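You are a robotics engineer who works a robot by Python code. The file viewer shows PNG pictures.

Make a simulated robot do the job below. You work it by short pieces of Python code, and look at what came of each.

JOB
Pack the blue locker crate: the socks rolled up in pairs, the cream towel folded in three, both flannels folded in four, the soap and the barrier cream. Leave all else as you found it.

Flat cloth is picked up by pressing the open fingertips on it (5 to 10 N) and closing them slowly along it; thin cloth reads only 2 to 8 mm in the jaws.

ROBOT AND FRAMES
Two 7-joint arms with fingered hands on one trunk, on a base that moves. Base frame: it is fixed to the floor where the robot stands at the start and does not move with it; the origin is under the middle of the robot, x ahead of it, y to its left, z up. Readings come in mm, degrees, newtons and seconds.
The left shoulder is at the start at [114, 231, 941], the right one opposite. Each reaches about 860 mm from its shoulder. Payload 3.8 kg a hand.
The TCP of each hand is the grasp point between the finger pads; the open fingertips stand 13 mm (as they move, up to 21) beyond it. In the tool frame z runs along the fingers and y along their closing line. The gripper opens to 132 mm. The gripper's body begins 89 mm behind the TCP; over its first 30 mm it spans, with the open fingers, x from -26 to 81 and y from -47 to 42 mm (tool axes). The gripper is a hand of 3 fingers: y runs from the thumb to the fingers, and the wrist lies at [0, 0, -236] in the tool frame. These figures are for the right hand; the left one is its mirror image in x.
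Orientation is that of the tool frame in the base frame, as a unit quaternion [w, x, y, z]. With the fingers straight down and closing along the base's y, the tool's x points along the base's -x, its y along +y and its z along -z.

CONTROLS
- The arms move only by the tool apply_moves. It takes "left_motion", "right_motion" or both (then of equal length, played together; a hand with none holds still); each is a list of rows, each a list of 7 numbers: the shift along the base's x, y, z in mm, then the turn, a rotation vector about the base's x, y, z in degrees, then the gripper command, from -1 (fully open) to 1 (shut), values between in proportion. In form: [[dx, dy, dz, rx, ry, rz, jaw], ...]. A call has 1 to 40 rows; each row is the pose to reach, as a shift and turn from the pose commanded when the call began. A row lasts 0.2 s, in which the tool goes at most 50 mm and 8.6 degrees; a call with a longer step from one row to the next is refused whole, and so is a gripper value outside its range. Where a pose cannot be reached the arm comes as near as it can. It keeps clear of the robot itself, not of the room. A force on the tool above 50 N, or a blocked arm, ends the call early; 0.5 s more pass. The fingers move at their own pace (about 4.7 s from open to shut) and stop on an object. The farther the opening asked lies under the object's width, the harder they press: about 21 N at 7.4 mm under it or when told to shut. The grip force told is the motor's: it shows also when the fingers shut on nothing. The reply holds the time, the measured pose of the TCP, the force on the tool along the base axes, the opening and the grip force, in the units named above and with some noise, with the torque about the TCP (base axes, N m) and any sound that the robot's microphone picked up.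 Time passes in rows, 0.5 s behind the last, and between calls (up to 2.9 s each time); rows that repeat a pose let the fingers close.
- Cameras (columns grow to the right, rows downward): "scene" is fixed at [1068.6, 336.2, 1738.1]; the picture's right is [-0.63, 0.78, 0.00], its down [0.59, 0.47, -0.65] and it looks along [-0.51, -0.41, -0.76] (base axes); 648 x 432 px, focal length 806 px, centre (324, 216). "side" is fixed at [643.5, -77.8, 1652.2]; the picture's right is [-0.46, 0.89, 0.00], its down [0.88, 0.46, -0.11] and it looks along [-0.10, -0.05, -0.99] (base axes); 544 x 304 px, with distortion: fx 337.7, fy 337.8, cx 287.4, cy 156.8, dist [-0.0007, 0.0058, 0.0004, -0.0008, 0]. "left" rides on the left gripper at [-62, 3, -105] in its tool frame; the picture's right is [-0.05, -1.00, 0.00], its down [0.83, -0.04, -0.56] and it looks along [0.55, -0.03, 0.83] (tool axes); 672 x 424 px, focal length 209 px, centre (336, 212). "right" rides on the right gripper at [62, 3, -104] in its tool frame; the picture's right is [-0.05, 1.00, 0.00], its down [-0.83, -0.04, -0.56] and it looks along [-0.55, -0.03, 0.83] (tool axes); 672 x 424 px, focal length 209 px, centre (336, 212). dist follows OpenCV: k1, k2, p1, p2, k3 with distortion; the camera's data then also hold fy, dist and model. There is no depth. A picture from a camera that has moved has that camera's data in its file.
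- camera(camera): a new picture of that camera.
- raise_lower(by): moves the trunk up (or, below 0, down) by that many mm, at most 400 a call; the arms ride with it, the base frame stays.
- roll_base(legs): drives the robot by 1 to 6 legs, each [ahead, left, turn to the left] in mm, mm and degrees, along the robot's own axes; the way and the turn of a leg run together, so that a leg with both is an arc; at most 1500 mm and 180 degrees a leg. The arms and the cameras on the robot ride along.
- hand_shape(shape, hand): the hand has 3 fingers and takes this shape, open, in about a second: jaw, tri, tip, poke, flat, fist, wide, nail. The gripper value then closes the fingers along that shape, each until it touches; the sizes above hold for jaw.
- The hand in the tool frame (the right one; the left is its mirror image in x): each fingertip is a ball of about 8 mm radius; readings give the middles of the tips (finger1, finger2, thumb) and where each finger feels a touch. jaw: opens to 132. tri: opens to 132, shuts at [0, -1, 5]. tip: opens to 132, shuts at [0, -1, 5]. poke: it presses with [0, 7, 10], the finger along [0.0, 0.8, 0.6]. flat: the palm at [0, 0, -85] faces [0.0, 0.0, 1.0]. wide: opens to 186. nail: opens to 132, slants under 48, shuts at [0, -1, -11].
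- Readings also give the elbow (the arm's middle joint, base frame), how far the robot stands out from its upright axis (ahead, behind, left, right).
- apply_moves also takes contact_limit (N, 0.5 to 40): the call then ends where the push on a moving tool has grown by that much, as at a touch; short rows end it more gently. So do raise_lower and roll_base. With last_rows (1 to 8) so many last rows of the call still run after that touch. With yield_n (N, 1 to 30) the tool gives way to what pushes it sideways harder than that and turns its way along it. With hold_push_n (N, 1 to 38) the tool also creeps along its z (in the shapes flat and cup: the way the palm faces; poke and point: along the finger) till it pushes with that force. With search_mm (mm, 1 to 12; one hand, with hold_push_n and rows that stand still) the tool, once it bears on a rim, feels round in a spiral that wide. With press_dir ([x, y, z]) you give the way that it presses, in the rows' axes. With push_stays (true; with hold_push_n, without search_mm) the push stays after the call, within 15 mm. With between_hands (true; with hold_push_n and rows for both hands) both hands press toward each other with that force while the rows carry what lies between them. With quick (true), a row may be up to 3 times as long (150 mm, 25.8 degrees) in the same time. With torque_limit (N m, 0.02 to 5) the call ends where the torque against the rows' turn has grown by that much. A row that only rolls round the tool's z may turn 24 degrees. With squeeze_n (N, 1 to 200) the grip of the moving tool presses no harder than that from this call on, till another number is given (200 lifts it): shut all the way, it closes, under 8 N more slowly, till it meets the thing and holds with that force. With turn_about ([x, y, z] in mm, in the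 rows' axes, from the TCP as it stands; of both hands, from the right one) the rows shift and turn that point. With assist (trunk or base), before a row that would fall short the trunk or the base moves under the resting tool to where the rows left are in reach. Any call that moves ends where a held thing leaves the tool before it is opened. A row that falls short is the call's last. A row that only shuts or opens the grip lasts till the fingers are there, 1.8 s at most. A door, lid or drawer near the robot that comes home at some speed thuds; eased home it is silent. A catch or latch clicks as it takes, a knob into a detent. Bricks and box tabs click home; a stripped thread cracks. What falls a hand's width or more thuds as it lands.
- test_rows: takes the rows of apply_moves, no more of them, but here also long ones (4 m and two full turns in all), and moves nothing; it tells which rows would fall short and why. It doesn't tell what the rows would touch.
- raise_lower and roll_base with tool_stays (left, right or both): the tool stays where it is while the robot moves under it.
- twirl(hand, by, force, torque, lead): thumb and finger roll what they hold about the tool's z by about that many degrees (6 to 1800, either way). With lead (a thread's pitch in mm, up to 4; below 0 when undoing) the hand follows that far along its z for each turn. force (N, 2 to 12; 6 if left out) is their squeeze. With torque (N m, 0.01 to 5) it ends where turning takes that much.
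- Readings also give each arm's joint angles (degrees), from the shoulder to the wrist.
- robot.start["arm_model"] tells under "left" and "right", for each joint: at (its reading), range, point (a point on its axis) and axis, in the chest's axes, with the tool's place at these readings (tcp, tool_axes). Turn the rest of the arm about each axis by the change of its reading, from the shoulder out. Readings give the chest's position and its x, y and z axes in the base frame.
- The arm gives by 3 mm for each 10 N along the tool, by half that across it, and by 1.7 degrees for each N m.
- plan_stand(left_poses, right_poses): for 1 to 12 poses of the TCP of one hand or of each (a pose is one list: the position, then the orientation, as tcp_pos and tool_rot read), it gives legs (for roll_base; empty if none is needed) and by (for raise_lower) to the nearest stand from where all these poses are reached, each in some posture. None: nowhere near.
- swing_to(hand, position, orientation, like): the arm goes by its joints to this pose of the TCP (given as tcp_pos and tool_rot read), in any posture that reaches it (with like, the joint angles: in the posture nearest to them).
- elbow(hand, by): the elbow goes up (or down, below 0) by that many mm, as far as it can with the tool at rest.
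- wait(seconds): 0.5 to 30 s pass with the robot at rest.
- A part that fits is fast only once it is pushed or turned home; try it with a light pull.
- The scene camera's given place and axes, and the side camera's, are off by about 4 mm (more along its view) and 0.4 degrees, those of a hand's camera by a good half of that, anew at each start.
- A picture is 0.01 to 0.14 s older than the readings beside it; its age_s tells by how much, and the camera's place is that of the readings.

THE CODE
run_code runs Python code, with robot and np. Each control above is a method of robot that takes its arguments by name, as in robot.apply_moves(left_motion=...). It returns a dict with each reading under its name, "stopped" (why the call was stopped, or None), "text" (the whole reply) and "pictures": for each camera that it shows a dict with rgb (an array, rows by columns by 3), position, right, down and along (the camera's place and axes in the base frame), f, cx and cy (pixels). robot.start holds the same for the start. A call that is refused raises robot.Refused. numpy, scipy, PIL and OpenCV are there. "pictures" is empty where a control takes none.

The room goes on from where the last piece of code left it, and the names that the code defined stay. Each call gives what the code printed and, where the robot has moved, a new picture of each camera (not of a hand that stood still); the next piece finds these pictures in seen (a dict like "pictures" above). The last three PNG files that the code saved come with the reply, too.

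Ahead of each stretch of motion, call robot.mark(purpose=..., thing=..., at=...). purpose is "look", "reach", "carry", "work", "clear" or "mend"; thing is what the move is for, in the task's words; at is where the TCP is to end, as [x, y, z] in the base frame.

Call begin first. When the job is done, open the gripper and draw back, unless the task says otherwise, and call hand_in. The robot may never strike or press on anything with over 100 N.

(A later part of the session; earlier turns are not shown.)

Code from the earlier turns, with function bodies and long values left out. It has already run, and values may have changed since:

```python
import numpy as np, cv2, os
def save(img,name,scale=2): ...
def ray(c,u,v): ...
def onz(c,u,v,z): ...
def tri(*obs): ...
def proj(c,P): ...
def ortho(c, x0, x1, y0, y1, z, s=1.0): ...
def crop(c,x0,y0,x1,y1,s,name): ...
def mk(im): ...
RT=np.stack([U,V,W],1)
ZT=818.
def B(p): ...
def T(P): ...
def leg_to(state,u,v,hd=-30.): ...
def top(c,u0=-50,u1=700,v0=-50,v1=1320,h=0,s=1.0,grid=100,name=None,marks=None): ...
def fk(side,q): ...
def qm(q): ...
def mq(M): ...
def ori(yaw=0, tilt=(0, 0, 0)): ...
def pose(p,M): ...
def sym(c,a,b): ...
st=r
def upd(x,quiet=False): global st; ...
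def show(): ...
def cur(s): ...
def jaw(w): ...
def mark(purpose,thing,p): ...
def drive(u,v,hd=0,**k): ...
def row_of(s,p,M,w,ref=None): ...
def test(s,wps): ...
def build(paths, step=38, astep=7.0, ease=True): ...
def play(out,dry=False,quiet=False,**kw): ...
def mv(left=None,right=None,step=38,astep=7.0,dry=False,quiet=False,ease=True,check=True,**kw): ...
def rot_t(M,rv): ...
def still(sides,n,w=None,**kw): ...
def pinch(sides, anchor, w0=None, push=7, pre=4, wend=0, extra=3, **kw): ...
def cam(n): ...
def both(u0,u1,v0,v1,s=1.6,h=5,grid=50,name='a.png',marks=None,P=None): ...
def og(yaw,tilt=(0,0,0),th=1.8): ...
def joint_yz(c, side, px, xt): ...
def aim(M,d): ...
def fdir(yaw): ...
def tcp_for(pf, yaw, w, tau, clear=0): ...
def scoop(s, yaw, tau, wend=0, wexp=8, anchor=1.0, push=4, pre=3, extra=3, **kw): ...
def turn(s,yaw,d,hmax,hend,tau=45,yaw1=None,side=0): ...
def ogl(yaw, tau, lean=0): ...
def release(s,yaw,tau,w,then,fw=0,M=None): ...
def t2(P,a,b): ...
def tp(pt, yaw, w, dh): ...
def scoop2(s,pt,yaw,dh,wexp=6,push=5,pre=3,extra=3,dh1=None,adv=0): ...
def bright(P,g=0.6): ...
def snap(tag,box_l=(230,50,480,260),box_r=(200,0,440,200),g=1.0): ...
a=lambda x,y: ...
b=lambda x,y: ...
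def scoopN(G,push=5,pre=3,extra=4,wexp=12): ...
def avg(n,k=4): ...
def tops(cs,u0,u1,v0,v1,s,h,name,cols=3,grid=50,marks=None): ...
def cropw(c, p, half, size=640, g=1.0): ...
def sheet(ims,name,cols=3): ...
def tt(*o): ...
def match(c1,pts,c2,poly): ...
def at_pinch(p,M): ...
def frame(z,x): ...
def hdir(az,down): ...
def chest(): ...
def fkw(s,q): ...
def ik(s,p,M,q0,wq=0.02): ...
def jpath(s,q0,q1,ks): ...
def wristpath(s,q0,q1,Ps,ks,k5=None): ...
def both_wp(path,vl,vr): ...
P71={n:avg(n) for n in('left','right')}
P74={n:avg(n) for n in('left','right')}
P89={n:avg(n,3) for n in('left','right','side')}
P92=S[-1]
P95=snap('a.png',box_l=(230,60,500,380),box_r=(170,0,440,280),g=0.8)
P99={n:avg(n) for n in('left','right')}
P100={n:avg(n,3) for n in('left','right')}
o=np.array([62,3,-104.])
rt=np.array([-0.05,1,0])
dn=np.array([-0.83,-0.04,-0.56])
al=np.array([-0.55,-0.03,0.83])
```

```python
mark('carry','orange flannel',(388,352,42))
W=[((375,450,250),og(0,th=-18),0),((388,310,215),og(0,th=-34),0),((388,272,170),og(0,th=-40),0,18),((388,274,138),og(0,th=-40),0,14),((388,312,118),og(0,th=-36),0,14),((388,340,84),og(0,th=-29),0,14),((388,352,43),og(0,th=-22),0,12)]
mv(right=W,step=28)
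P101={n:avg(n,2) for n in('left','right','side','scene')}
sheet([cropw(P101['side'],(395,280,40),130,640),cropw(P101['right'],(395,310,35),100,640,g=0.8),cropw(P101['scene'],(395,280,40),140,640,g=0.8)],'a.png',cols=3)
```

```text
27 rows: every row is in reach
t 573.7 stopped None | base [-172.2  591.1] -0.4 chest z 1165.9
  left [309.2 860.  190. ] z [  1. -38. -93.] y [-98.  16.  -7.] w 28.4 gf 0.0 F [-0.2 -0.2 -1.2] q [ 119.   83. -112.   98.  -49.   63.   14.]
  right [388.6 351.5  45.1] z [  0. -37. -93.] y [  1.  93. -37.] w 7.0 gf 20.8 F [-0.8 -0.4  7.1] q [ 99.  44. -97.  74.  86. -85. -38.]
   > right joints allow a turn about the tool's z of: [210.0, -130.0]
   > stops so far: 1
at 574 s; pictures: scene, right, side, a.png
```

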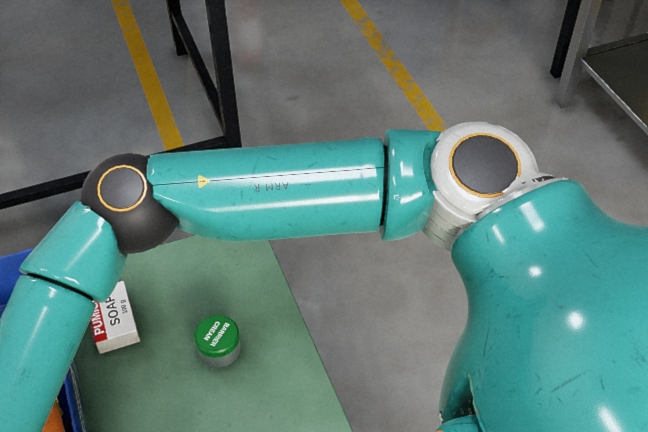

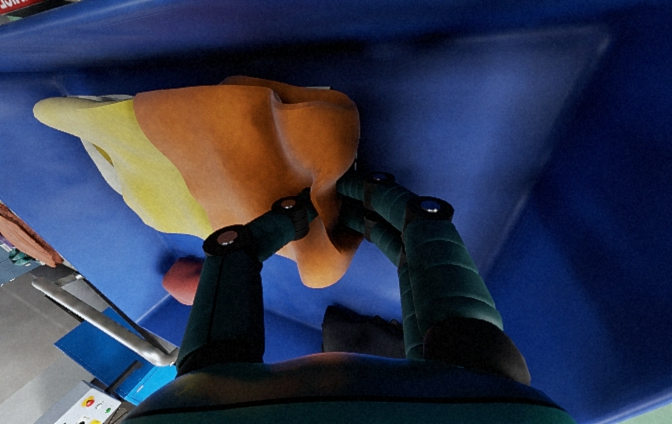

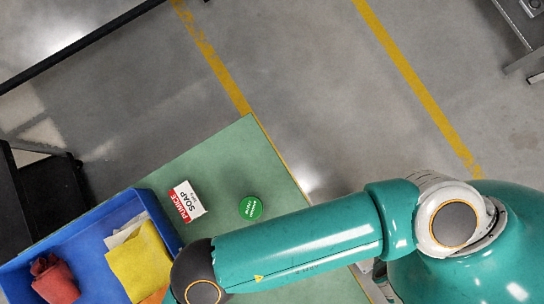

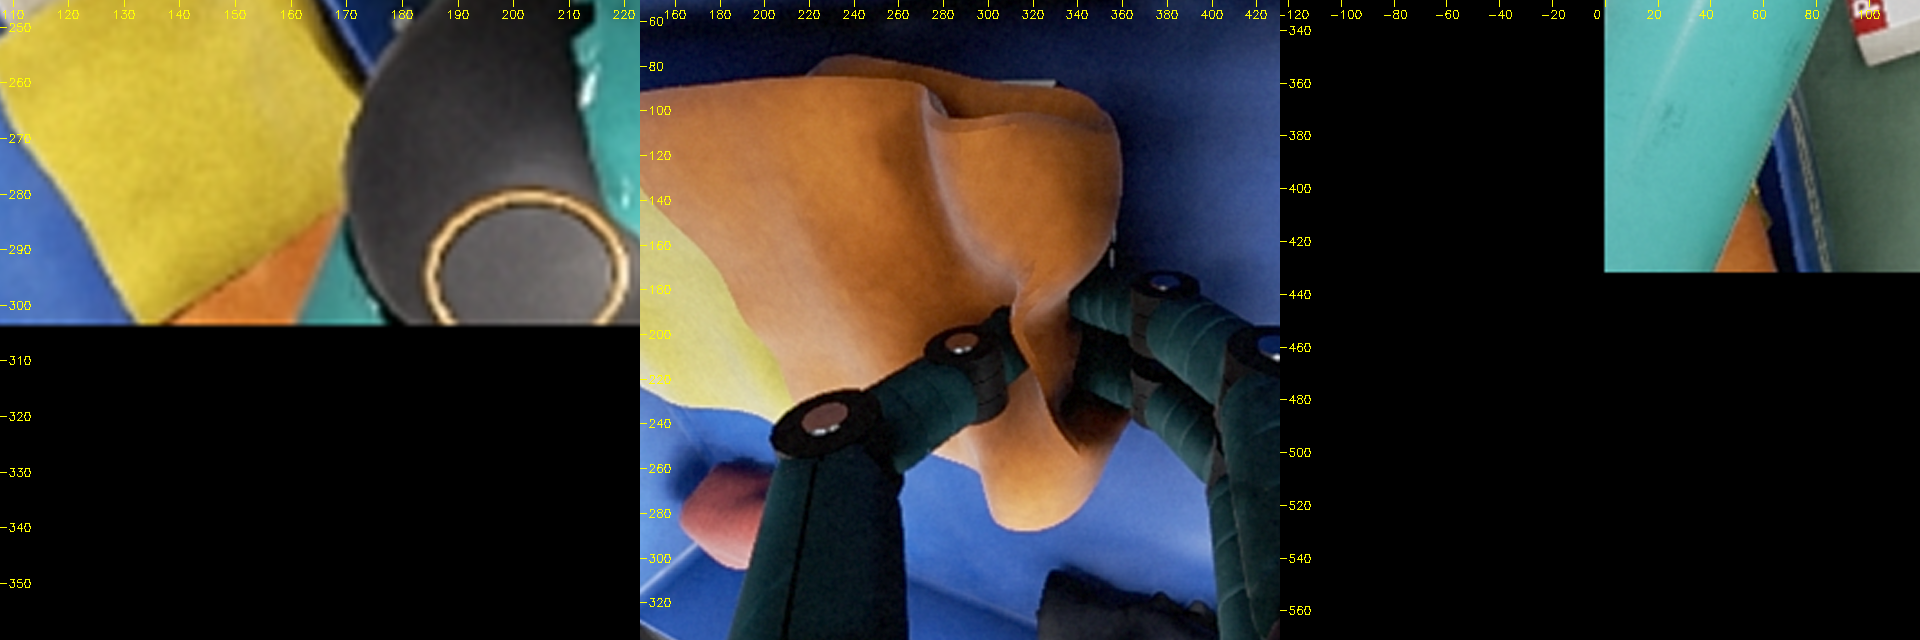

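```python
mark('clear','orange flannel',(380,340,180))
mv(right=[((388,361,55),og(0,th=-20),46,2.2),((388,381,60),og(0,th=-4),46,6),((388,380,115),og(0,th=0),46,18),((380,330,180),og(0,th=0),60,24)],ease=False)
P102={n:avg(n,3) for n in('right','side','scene')}
sheet([cropw(P102['right'],(395,300,35),120,900,g=0.8)],'a.png',cols=1)
tops([P102['right']],290,520,30,450,3,40,'b.png',cols=1)
```

```text
17 rows: every row is in reach
t 577.6 stopped None | base [-172.2  591.1] -0.4 chest z 1166.5
  left [309.6 859.8 190.1] z [  1. -38. -93.] y [-98.  16.  -7.] w 28.4 gf 0.0 F [-0.2 -0.1 -1.2] q [ 119.   83. -112.   98.  -49.   63.   14.]
  right [379.2 330.4 177.5] z [   0.    0. -100.] y [ -0. 100.   0.] w 59.4 gf 0.1 F [-0.4  0.1  0.1] q [103.  64. -84.  81. 103. -86. -52.]
   > right joints allow a turn about the tool's z of: [230.0, -120.0]
   > stops so far: 1
at 578 s; pictures: scene, right, side, a.png, b.png
```

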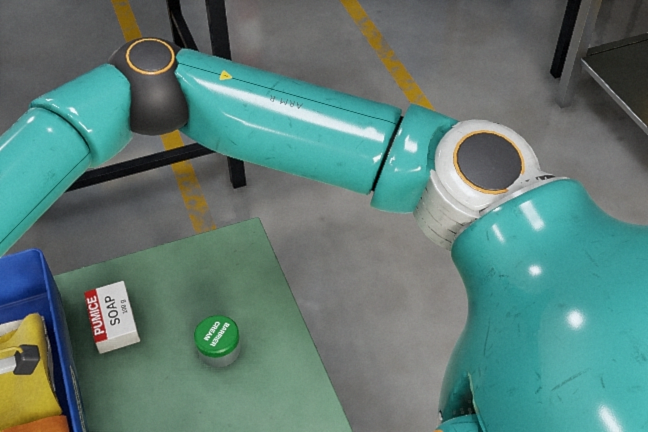

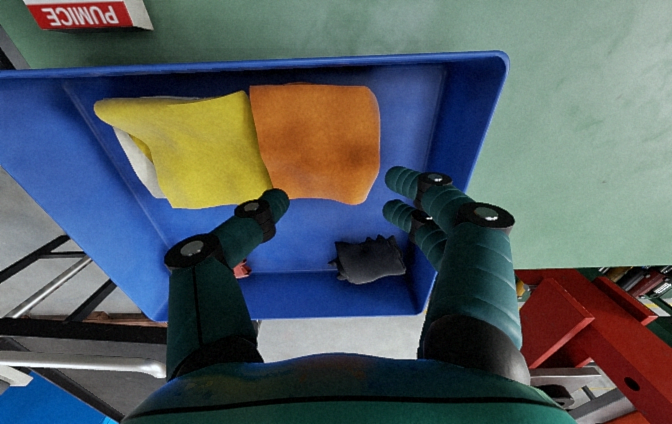

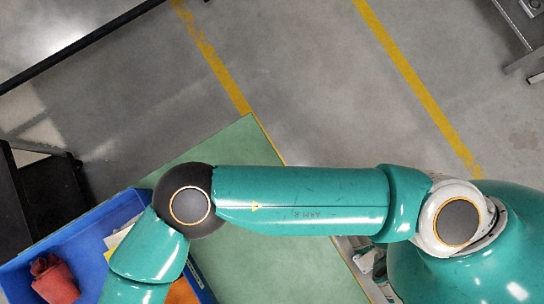

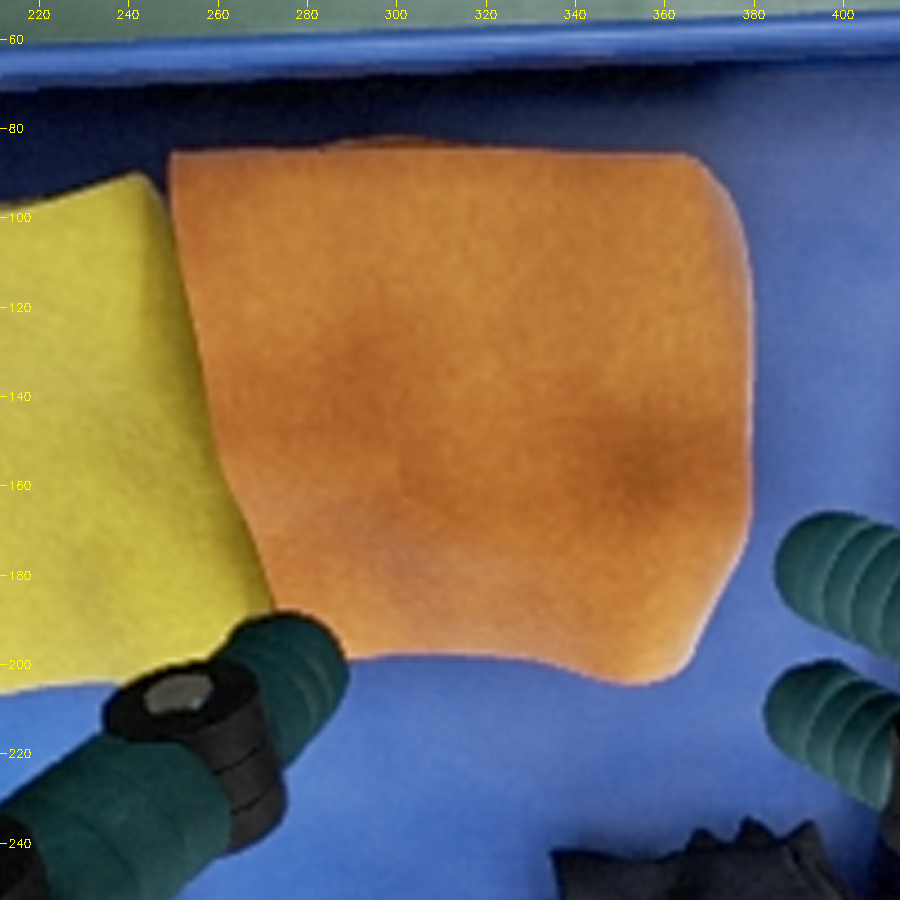

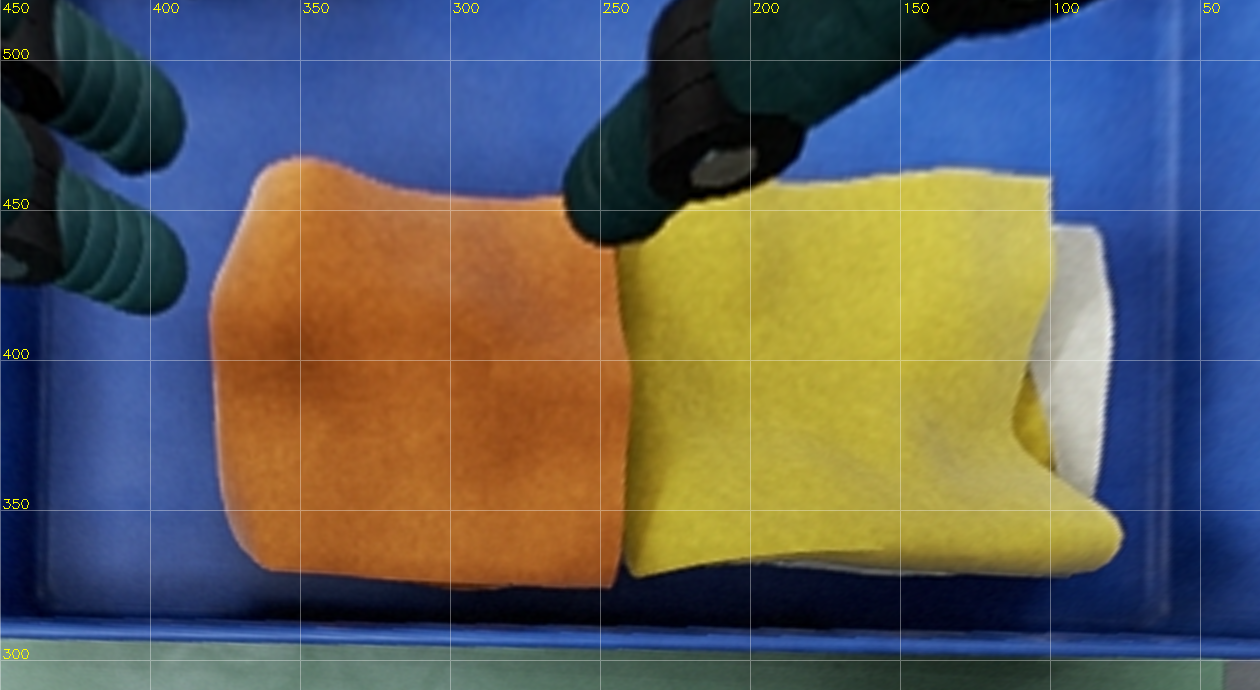

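```python
cs,cd=P95['right'],None
cs=P102['scene']; cd=P101['side']
sheet([cropw(cs,(243,105,20),70,620),cropw(cd,(243,105,20),70,620),cropw(P100['right'],(243,105,20),80,620),
       cropw(cs,(120,203,30),55,620),cropw(cd,(120,203,30),55,620),cropw(P92['right'],(120,203,30),60,620)],'a.png',cols=3)
```

```text
at 578 s; pictures: a.png
```

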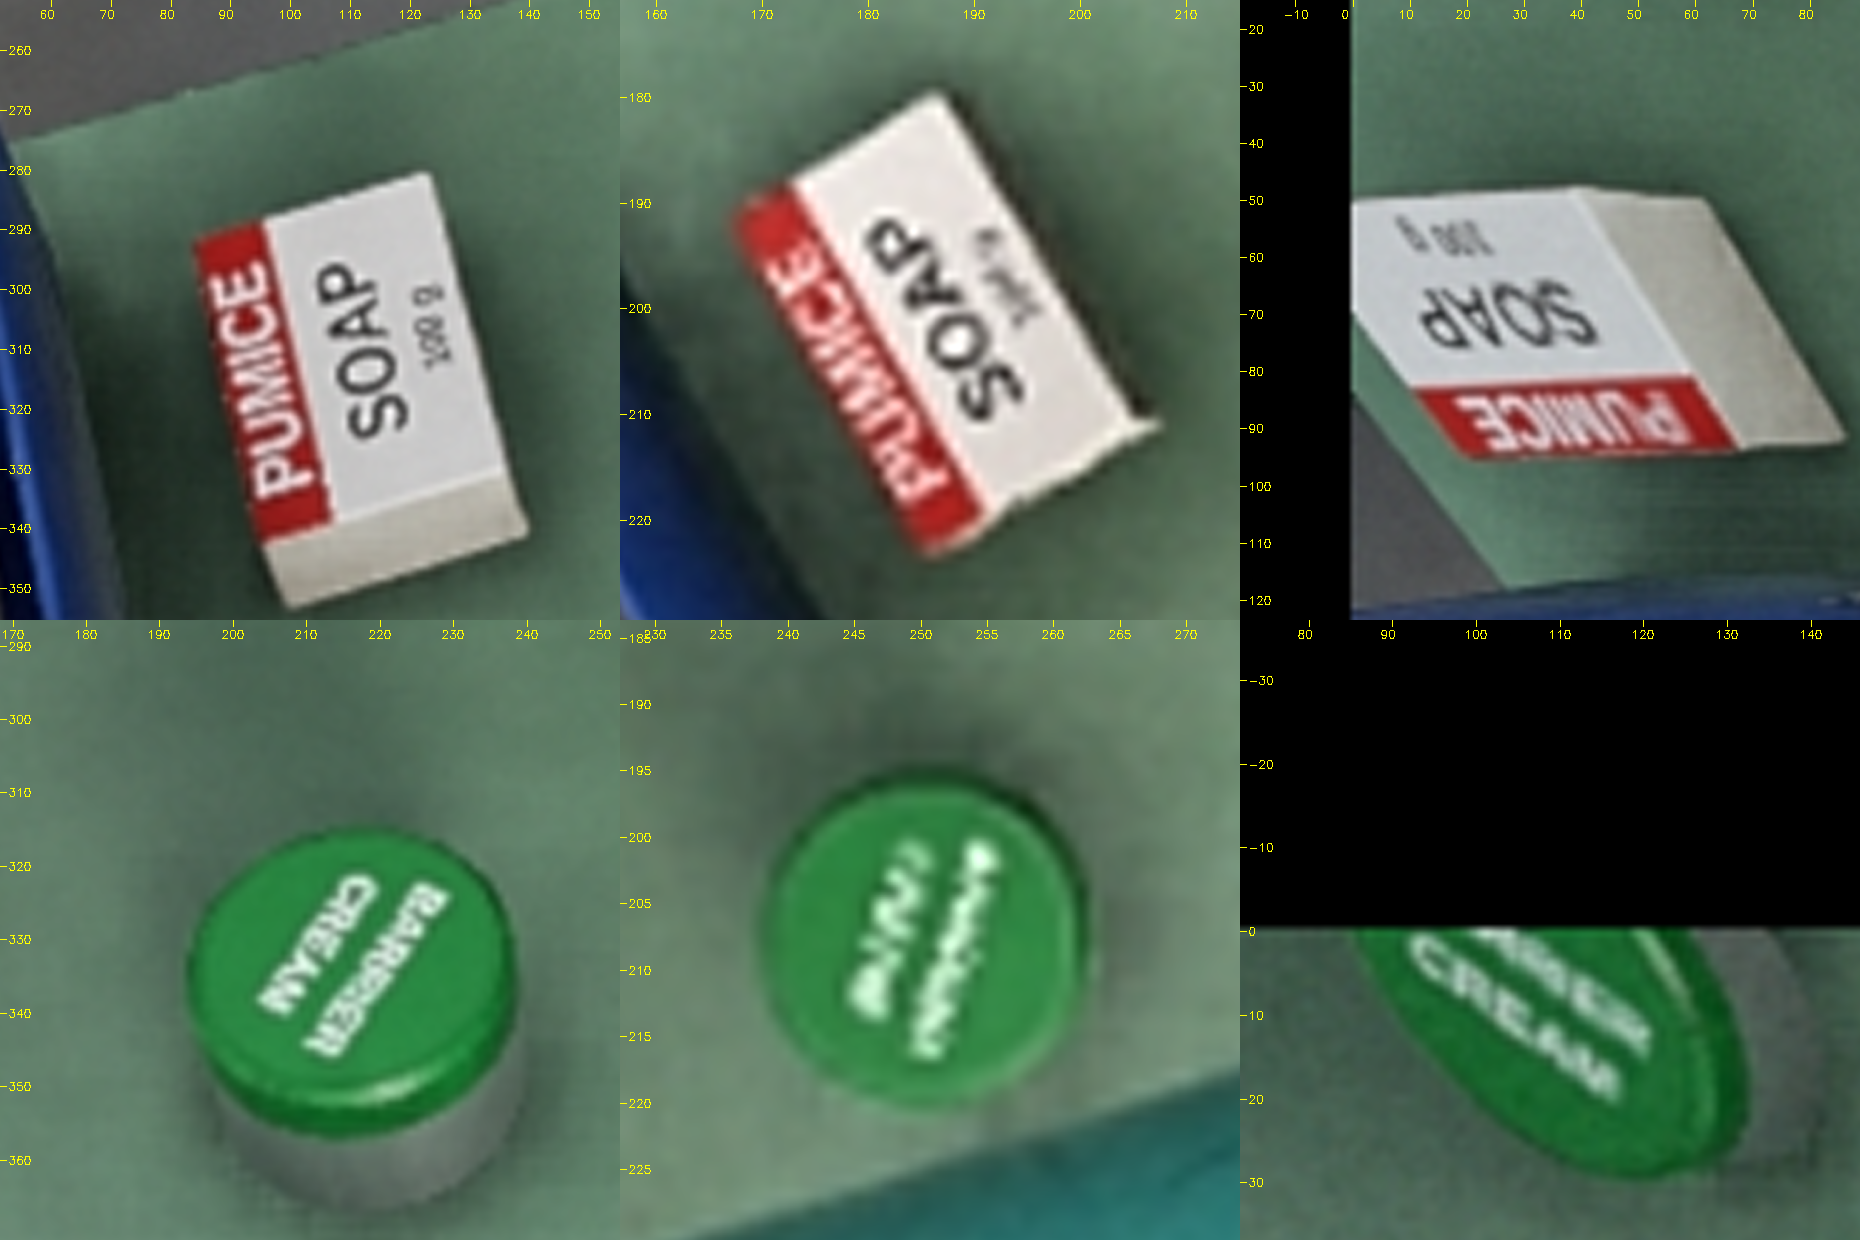

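```python
cr=P100['right']
print('near-left',tt((cs,135.5,330.5),(cd,204,210),(cr,40.5,48)))
print('far-left',tt((cs,95,342.5),(cd,185.5,224),(cr,67.5,93.5)))
print('far-right',tt((cs,83.7,291.5),(cd,166.5,191),(cr,20,95.5)))
print('near-right',tt((cs,123.3,280.3),(cd,186.5,179.3)))
print('bottom near-left',T(onz(cs,140,341,ZT+2.5)),T(onz(cr,61.5,50,ZT+2.5)),'far-left',T(onz(cs,100,353.3,ZT+2.5)),T(onz(cr,86.5,91.5,ZT+2.5)))
print('jar',tt((cs,215.7,333),(cd,250,208.5),(P89['left'],304.5,139.5),(P71['right'],306,348)))
print(np.linalg.norm(onz(cs,193.8,335,ZT+50)-onz(cs,238.5,332,ZT+50)))
```

```text
near-left (array([217.1, 152.5,  21.4]), [11.0, 3.8, 8.0])
far-left (array([269.9, 157.3,  28.7]), [10.6, 3.6, 8.6])
far-right (array([269. ,  67.2,  25.9]), [11.4, 4.5, 8.7])
near-right (array([214.4,  62.2,   5.3]), [4.9, 4.9])
bottom near-left [210.3 169.5   2.5] [222.1 147.7   2.5] far-left [263.4 169.    2.5] [274.8 146.3   2.5]
jar (array([121.2, 208.6,  35.7]), [8.0, 3.6, 3.6, 2.3])
56.46029000694799
at 578 s; pictures: none, as the robot has not moved
```

```python
mark('reach','soap',(240,103,90))
MS=rot_t(og(0),(0,-18,0))
print(RT.T@MS[:,2])
mv(right=[((290,210,165),rot_t(og(0),(0,-9,0)),90),((232,104,95),MS,114)],step=24)
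P103={n:avg(n,3) for n in('right',)}
tops([P103['right']],160,320,20,190,5,29,'b.png',cols=1)
```

```text
[ 0.3  0.  -1. ]
14 rows: every row is in reach
t 580.8 stopped None | base [-172.2  591.1] -0.4 chest z 1166.1
  left [309.7 859.8 190.3] z [  1. -38. -93.] y [-98.  16.  -7.] w 28.4 gf 0.0 F [-0.3  0.1 -1.1] q [ 119.   83. -112.   98.  -49.   63.   14.]
  right [231.9 103.7  95. ] z [ 30.   3. -95.] y [ -1. 100.   3.] w 112.8 gf 0.1 F [-0.3 -0.1  0.2] q [ 81. 112. -90. 114.  94. -46. -70.]
   > right joints allow a turn about the tool's z of: [240.0, -100.0]
   > stops so far: 1
at 581 s; pictures: scene, right, side, b.png
```

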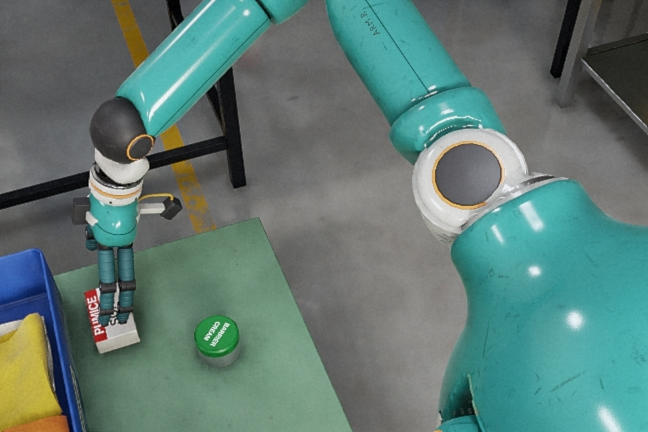

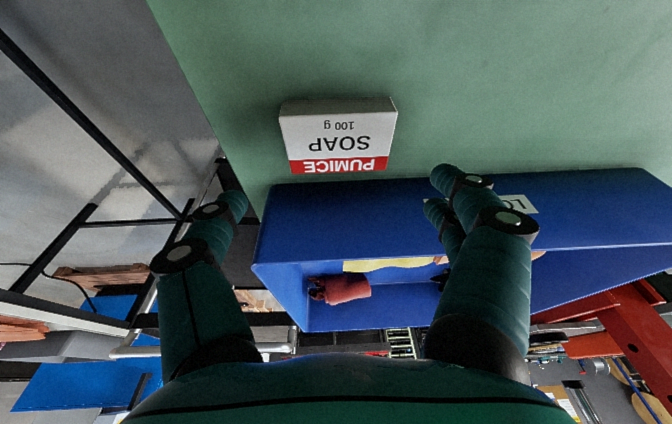

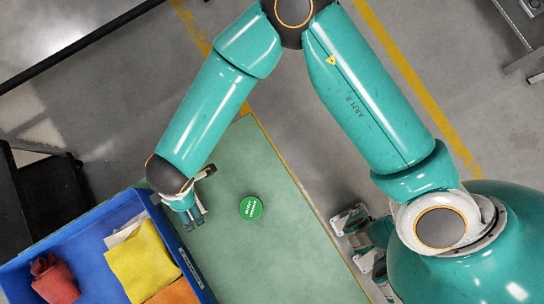

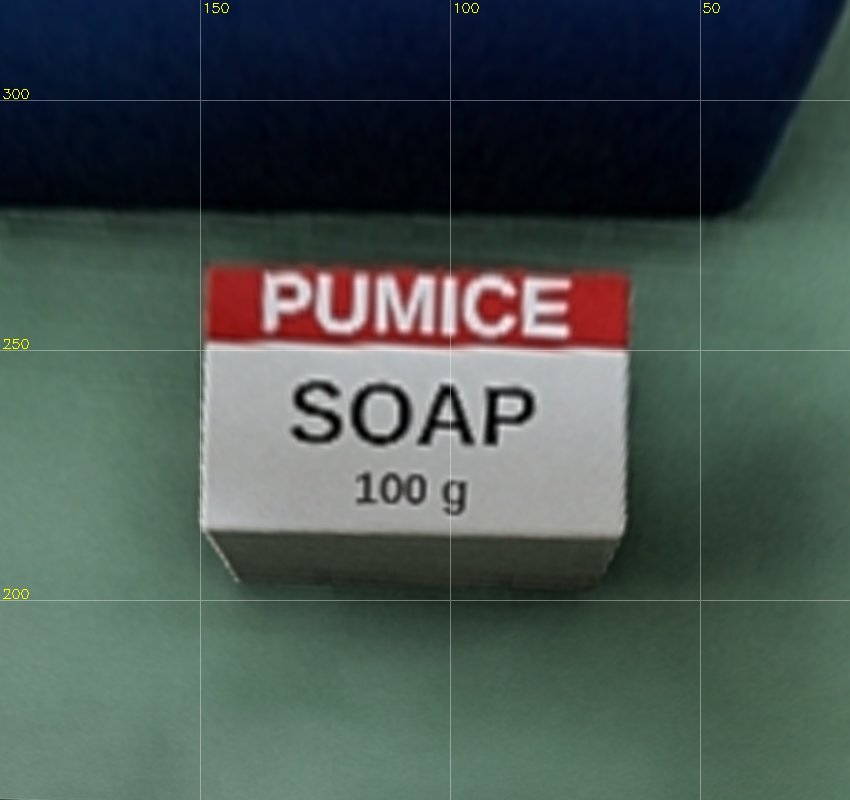

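```python
mark('reach','soap',(240,107,23))
MS=rot_t(og(-1,th=0.8),(0,-18,0))
mv(right=[((239,107,45),MS,104,18),((240,107,22.5),MS,100,10)],quiet=True)
still(['right'],6,w=60,squeeze_n=7)
print(st['right_fingertips'])
```

```text
7 rows: every row is in reach
t 584.5 stopped None | base [-172.2  591.1] -0.4 chest z 1166.1
  left [309.7 859.7 190.2] z [  1. -37. -93.] y [-98.  16.  -7.] w 28.4 gf 0.0 F [-0.3  0.1 -1. ] q [ 119.   83. -112.   98.  -49.   63.   14.]
  right [240.5 107.4  22.8] z [ 31.   2. -95.] y [  1. 100.   2.] w 82.4 gf 7.2 F [-0.2  0.1  0.4] q [ 74. 104. -93. 111.  84. -37. -60.]
   > right_touch: [[12.0, 43.5, 4.9], [-11.9, 42.7, 4.7], [-0.9, -44.9, 3.5]]
   > right joints allow a turn about the tool's z of: [230.0, -110.0]
   > stops so far: 1
[[12.6, 49.0, 4.8], [-11.1, 48.5, 4.6], [-0.4, -52.1, 4.1]]
at 585 s; pictures: scene, right, side
```

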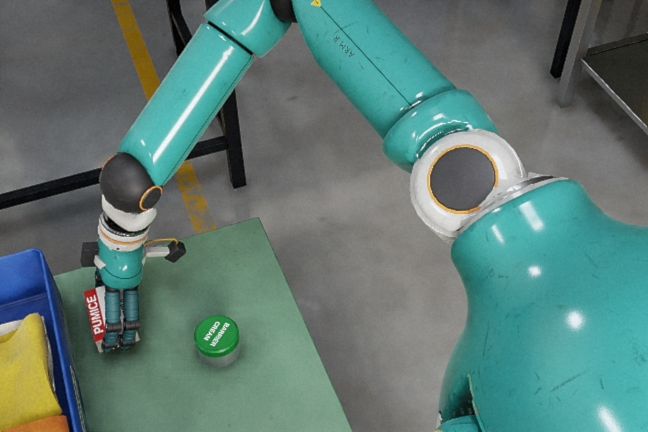

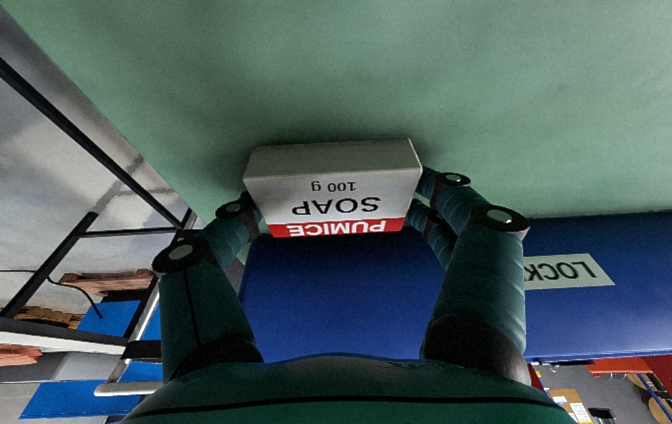

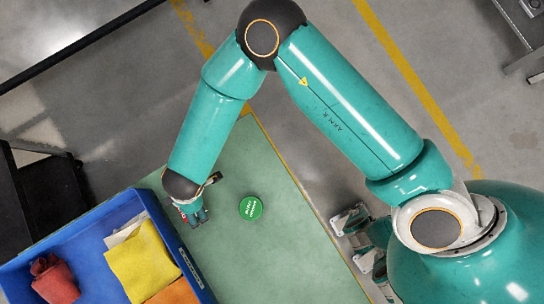

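```python
mark('carry','soap',(512,222,26))
MS=rot_t(og(0,th=0.8),(0,-18,0))
mv(right=[((238,110,125),MS,60,22),((300,135,155),MS,60),((490,212,150),MS,60),((511,222,105),MS,60,20)],step=30)
P104={n:avg(n,3) for n in('right','side')}
```

```text
18 rows: every row is in reach
t 588.5 stopped None | base [-172.2  591.1] -0.4 chest z 1166.0
  left [309.8 859.7 190.4] z [  1. -37. -93.] y [-98.  16.  -7.] w 28.4 gf 0.0 F [-0.1  0.  -1.1] q [ 119.   83. -112.   98.  -49.   63.   14.]
  right [511.3 222.1 104.7] z [ 31.   2. -95.] y [ -1. 100.   2.] w 82.4 gf 7.3 F [-0.3 -0.2 -0.9] q [ 92.  58. -83.  53.  96. -64. -75.]
   > right_touch: [[11.9, 43.3, 4.8], [-11.4, 42.9, 4.6], [0.7, -44.8, 4.3]]
   > right joints allow a turn about the tool's z of: [250.0, -90.0]
   > stops so far: 1
at 588 s; pictures: scene, right, side
```

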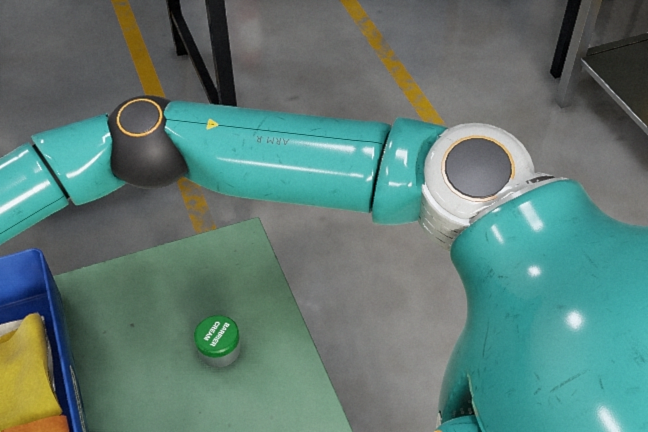

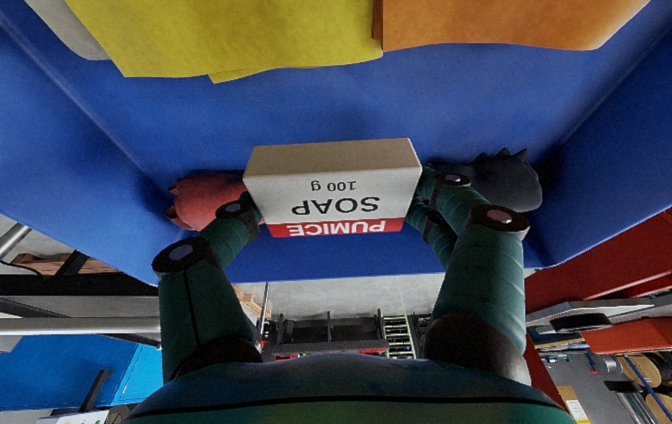

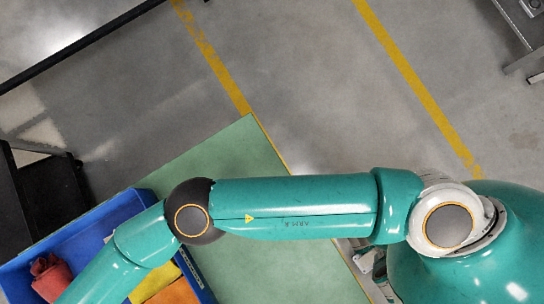

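```python
mv(right=[((514,222,36),MS,60,16)],quiet=True)
mv(right=[((514,222,22),MS,60,3)],contact_limit=2.5,ease=False)
p,_=cur('right')
mark('clear','soap',(495,222,130))
mv(right=[(p+[0,0,0.5],MS,102,0.15)],ease=False,quiet=True)
mv(right=[(p+[-8,0,45],MS,102,16),((485,222,135),MS,96)],step=26)
P105={n:avg(n,3) for n in('right',)}
tops([P104['right'],P105['right']],400,560,50,400,2.7,35,'b.png',cols=2)
```

```text
6 rows: every row is in reach
5 rows: every row is in reach
t 591.7 stopped stopped in row 5 (right hand): the force on the tool changed by as much as was asked; the commanded pose now lies on the row's line, as far along as the tool got | base [-172.2  591.1] -0.4 chest z 1166.4
  left [309.8 859.7 190.1] z [  1. -38. -93.] y [-98.  16.  -7.] w 28.4 gf 0.0 F [ 0.   0.  -1.2] q [ 119.   83. -112.   98.  -49.   63.   14.]
  right [513.1 222.   29. ] z [ 31.   1. -95.] y [ -0. 100.   1.] w 82.1 gf 7.6 F [-0.4 -0.   0.9] q [ 86.  52. -85.  47.  97. -57. -78.]
   > right_touch: [[12.3, 42.6, 4.6], [-12.0, 42.7, 5.9], [0.2, -45.0, 4.3]]
   > right joints allow a turn about the tool's z of: [250.0, -90.0]
   > stops so far: 1
   > stopped in row 5 (right hand): the force on the tool changed by as much as was asked; the commanded pose now lies on the row's line, as far along as the tool got
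4 rows: every row is in reach
7 rows: every row is in reach
t 594.7 stopped None | base [-172.2  591.1] -0.4 chest z 1165.6
  left [309.8 859.6 190.6] z [  1. -37. -93.] y [-98.  16.  -7.] w 28.4 gf 0.1 F [-0.1 -0.  -1.2] q [ 119.   83. -112.   98.  -49.   64.   14.]
  right [485.1 222.1 136.5] z [ 30.   2. -95.] y [ -0. 100.   2.] w 95.4 gf 0.1 F [-0.2 -0.2  0.3] q [ 95.  65. -85.  64.  97. -66. -70.]
   > right joints allow a turn about the tool's z of: [240.0, -100.0]
   > stops so far: 1
at 595 s; pictures: scene, right, side, b.png
```

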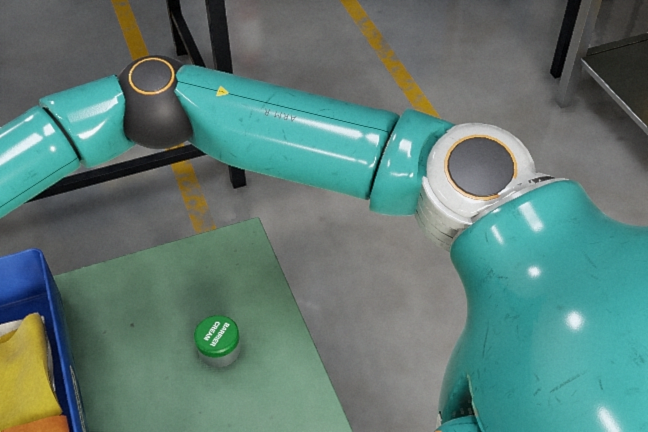

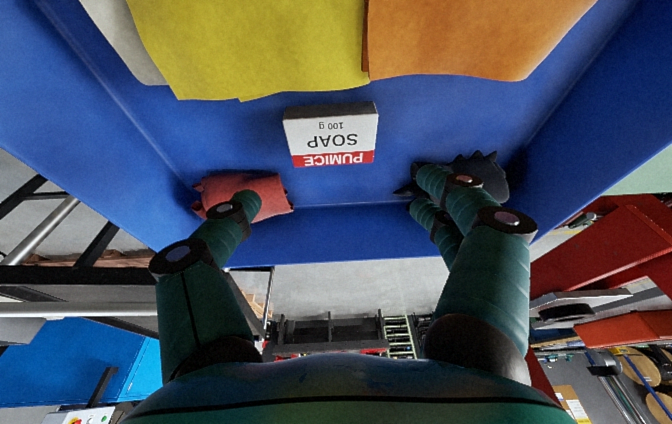

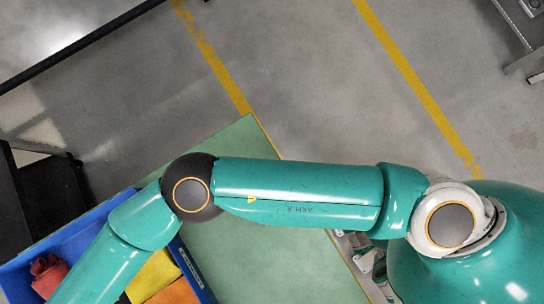

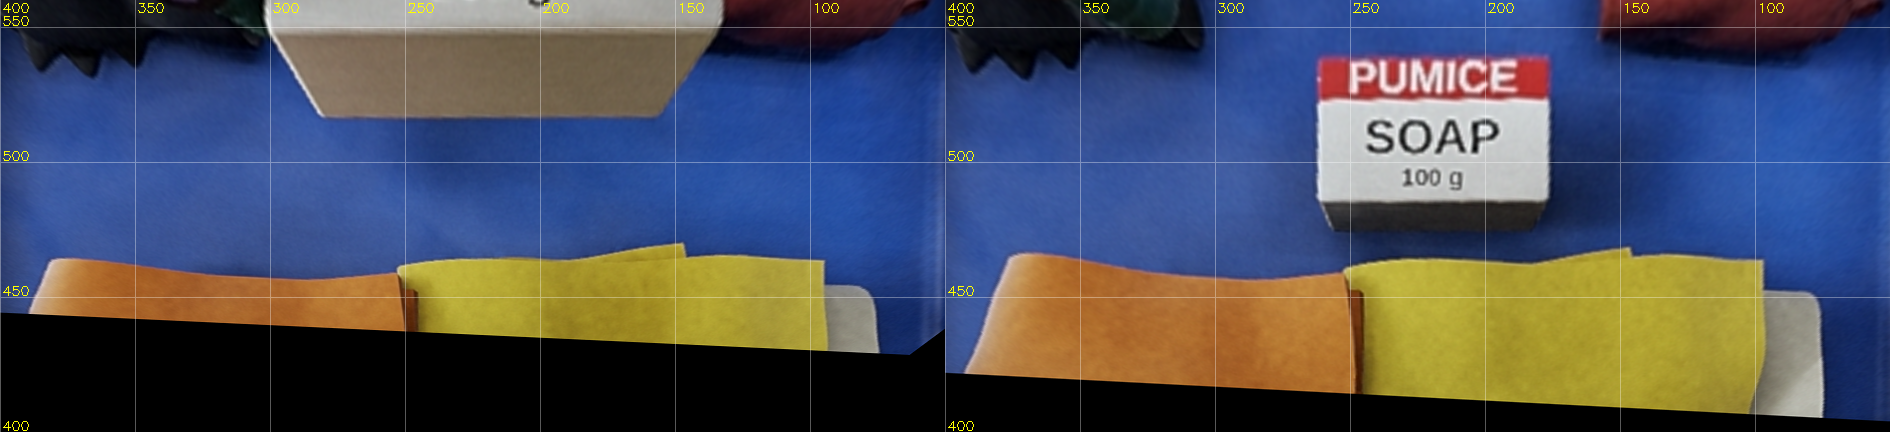

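```python
mark('reach','barrier cream',(118,203,100))
MJ=rot_t(og(-180,th=0.8),(0,-18,0))
mv(right=[((330,215,165),rot_t(og(-80),(0,-16,0)),84),((112,203,105),rot_t(og(-178,th=0.8),(0,-18,0)),84)],astep=8)
P106={n:avg(n,3) for n in('right','side')}
tops([P106['right'],P106['side']],50,190,130,280,5,48,'b.png',cols=2)
```

```text
24 rows: every row is in reach
t 601.3 stopped None | base [-172.2  591.1] -0.4 chest z 1166.0
  left [309.8 859.7 189.9] z [  1. -38. -93.] y [-98.  16.  -7.] w 28.4 gf 0.1 F [-0.2  0.2 -1.3] q [ 119.   83. -112.   98.  -49.   63.   14.]
  right [112.4 203.  104.5] z [ 31.  -1. -95.] y [   3. -100.    3.] w 83.8 gf 0.0 F [-0.4  0.   0.4] q [-41.  89.  43. 144.  73. -68. 134.]
   > right joints allow a turn about the tool's z of: [40.0, -310.0]
   > stops so far: 1
at 601 s; pictures: scene, right, side, b.png
```

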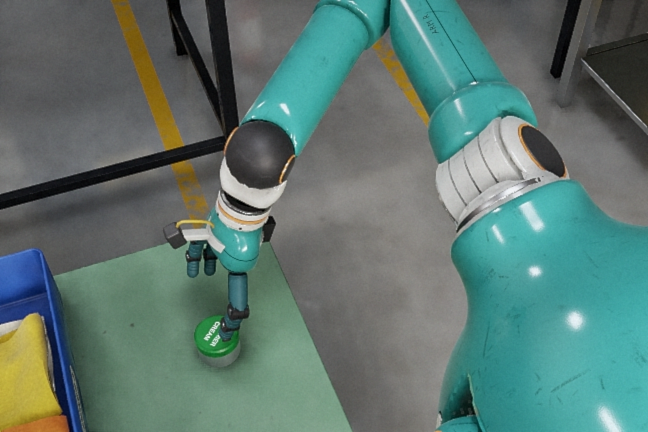

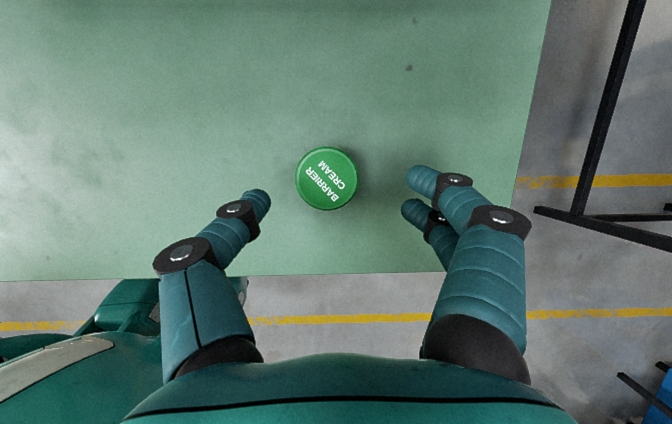

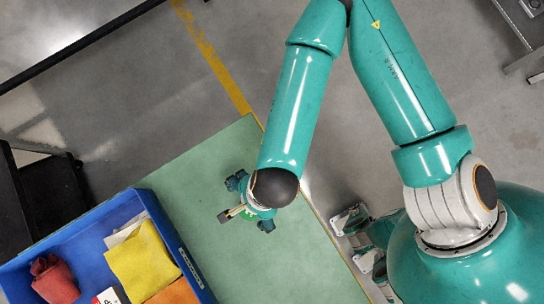

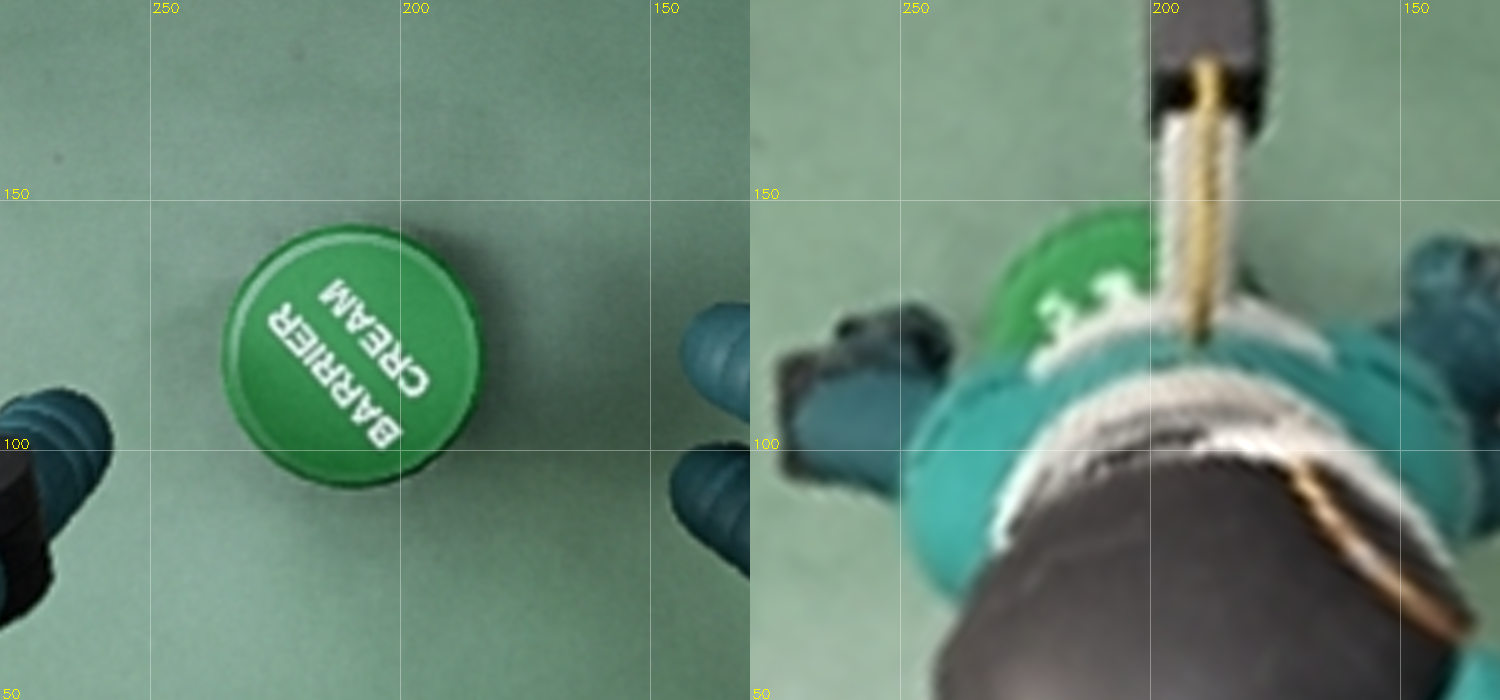

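```python
mark('reach','barrier cream',(118,210,27))
MJ=rot_t(og(-178,th=0.8),(0,-18,0))
mv(right=[((116,210,58),MJ,76,18),((117.5,210,27),MJ,70,10)],quiet=True)
still(['right'],6,w=30,squeeze_n=9)
print(st['right_fingertips'],T(st['right_elbow']))
mv(right=[((119,210,75),MJ,30,18),((200,235,150),MJ,30),((330,275,160),MJ,30),((485,325,150),MJ,30),((502,330,105),MJ,30,20),((503,330,30),MJ,30)],dry=True)
```

```text
7 rows: every row is in reach
t 605.0 stopped None | base [-172.2  591.1] -0.4 chest z 1167.4
  left [309.9 859.6 190.3] z [  1. -37. -93.] y [-98.  16.  -7.] w 28.4 gf 0.1 F [-0.   0.1 -1.2] q [ 118.   83. -112.   98.  -49.   63.   13.]
  right [117.5 209.6  26.9] z [ 31.  -1. -95.] y [   3. -100.    2.] w 48.4 gf 9.3 F [-0.3 -0.2  0.2] q [-36. 106.  14. 140.  53. -47. 154.]
   > right_touch: [[10.0, 26.1, 2.0], [-11.4, 25.9, 5.7], [-0.2, -27.3, 4.0]]
   > right joints allow a turn about the tool's z of: [70.0, -320.0]
   > stops so far: 1
[[11.0, 32.2, 4.8], [-12.0, 32.5, 4.4], [-0.2, -32.6, 3.9]] [-124.9   36.3  424. ]
19 rows: right hand would fall short: row 12, 13, 14, 15, 16, 17, 18, 19 (row 12: joint 1, 2 at its end (1 is at the shoulder); short by 29.0 mm and 0.0 degrees; another posture of the arm reaches the last pose; with assist the robot looks for a place from which the rows are in reach)
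at 605 s; pictures: scene, right, side
```

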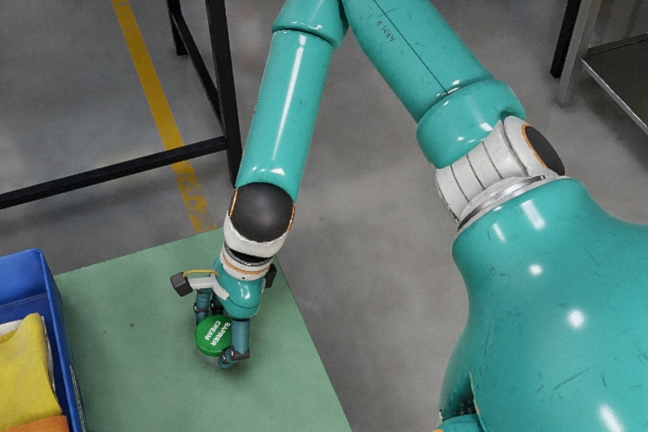

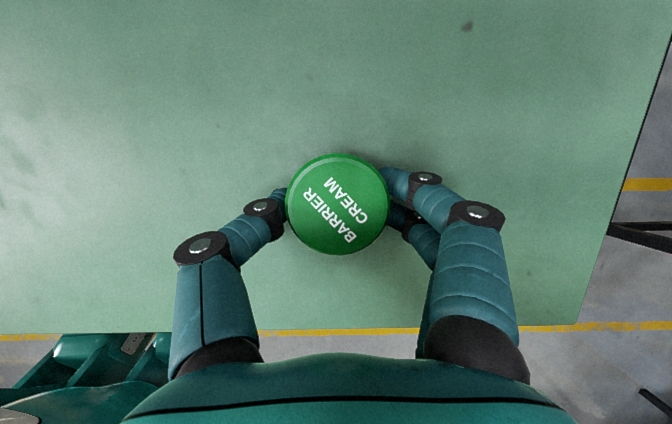

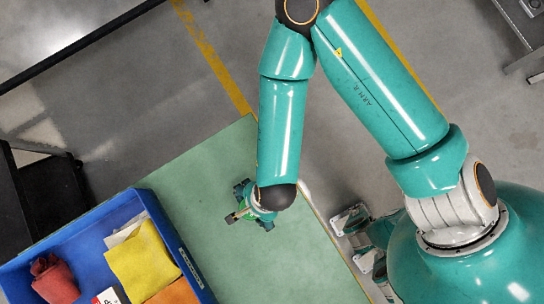

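```python
end=[((485,325,150),MJ,30),((502,330,105),MJ,30,20),((503,330,30),MJ,30)]
for name,W in {'a':[((119,210,75),MJ,30,18),((150,290,150),MJ,30),((300,330,160),MJ,30)],
               'b':[((119,210,75),MJ,30,18),((130,240,180),MJ,30),((200,330,190),MJ,30),((330,330,170),MJ,30)],
               'c':[((119,210,75),MJ,30,18),((160,260,150),rot_t(MJ,(0,0,30)),30),((330,320,160),rot_t(MJ,(0,0,20)),30)],
               'd':[((119,210,110),MJ,30,18),((125,230,200),MJ,30),((330,300,190),MJ,30)]}.items():
    print(name); mv(right=W+end,dry=True,step=30)
```

```text
a
24 rows: right hand would fall short: row 6, 15, 16, 17, 18, 19, 20, 21, 22, 23, 24 (row 6: joint 1, 4 at its end (1 is at the shoulder); short by 37.0 mm and 0.0 degrees; another posture of the arm reaches the last pose; with assist the robot looks for a place from which the rows are in reach)
b
26 rows: right hand would fall short: row 17, 18, 19, 20, 21, 22, 23, 24, 25, 26 (row 17: joint 1, 2 at its end (1 is at the shoulder); short by 13.0 mm and 0.0 degrees; another posture of the arm reaches the last pose; with assist the robot looks for a place from which the rows are in reach)
c
25 rows: right hand would fall short: row 16, 17, 18, 19, 20, 21, 22, 23, 24, 25 (row 16: joint 1, 2 at its end (1 is at the shoulder); short by 6.0 mm and 1.0 degrees; another posture of the arm reaches the last pose; with assist the robot looks for a place from which the rows are in reach)
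d
27 rows: right hand would fall short: row 18, 19, 20, 21, 22, 23, 24, 25, 26, 27 (row 18: joint 1, 2 at its end (1 is at the shoulder); short by 5.0 mm and 0.0 degrees; another posture of the arm reaches the last pose; with assist the robot looks for a place from which the rows are in reach)
at 605 s; pictures: scene, side
```

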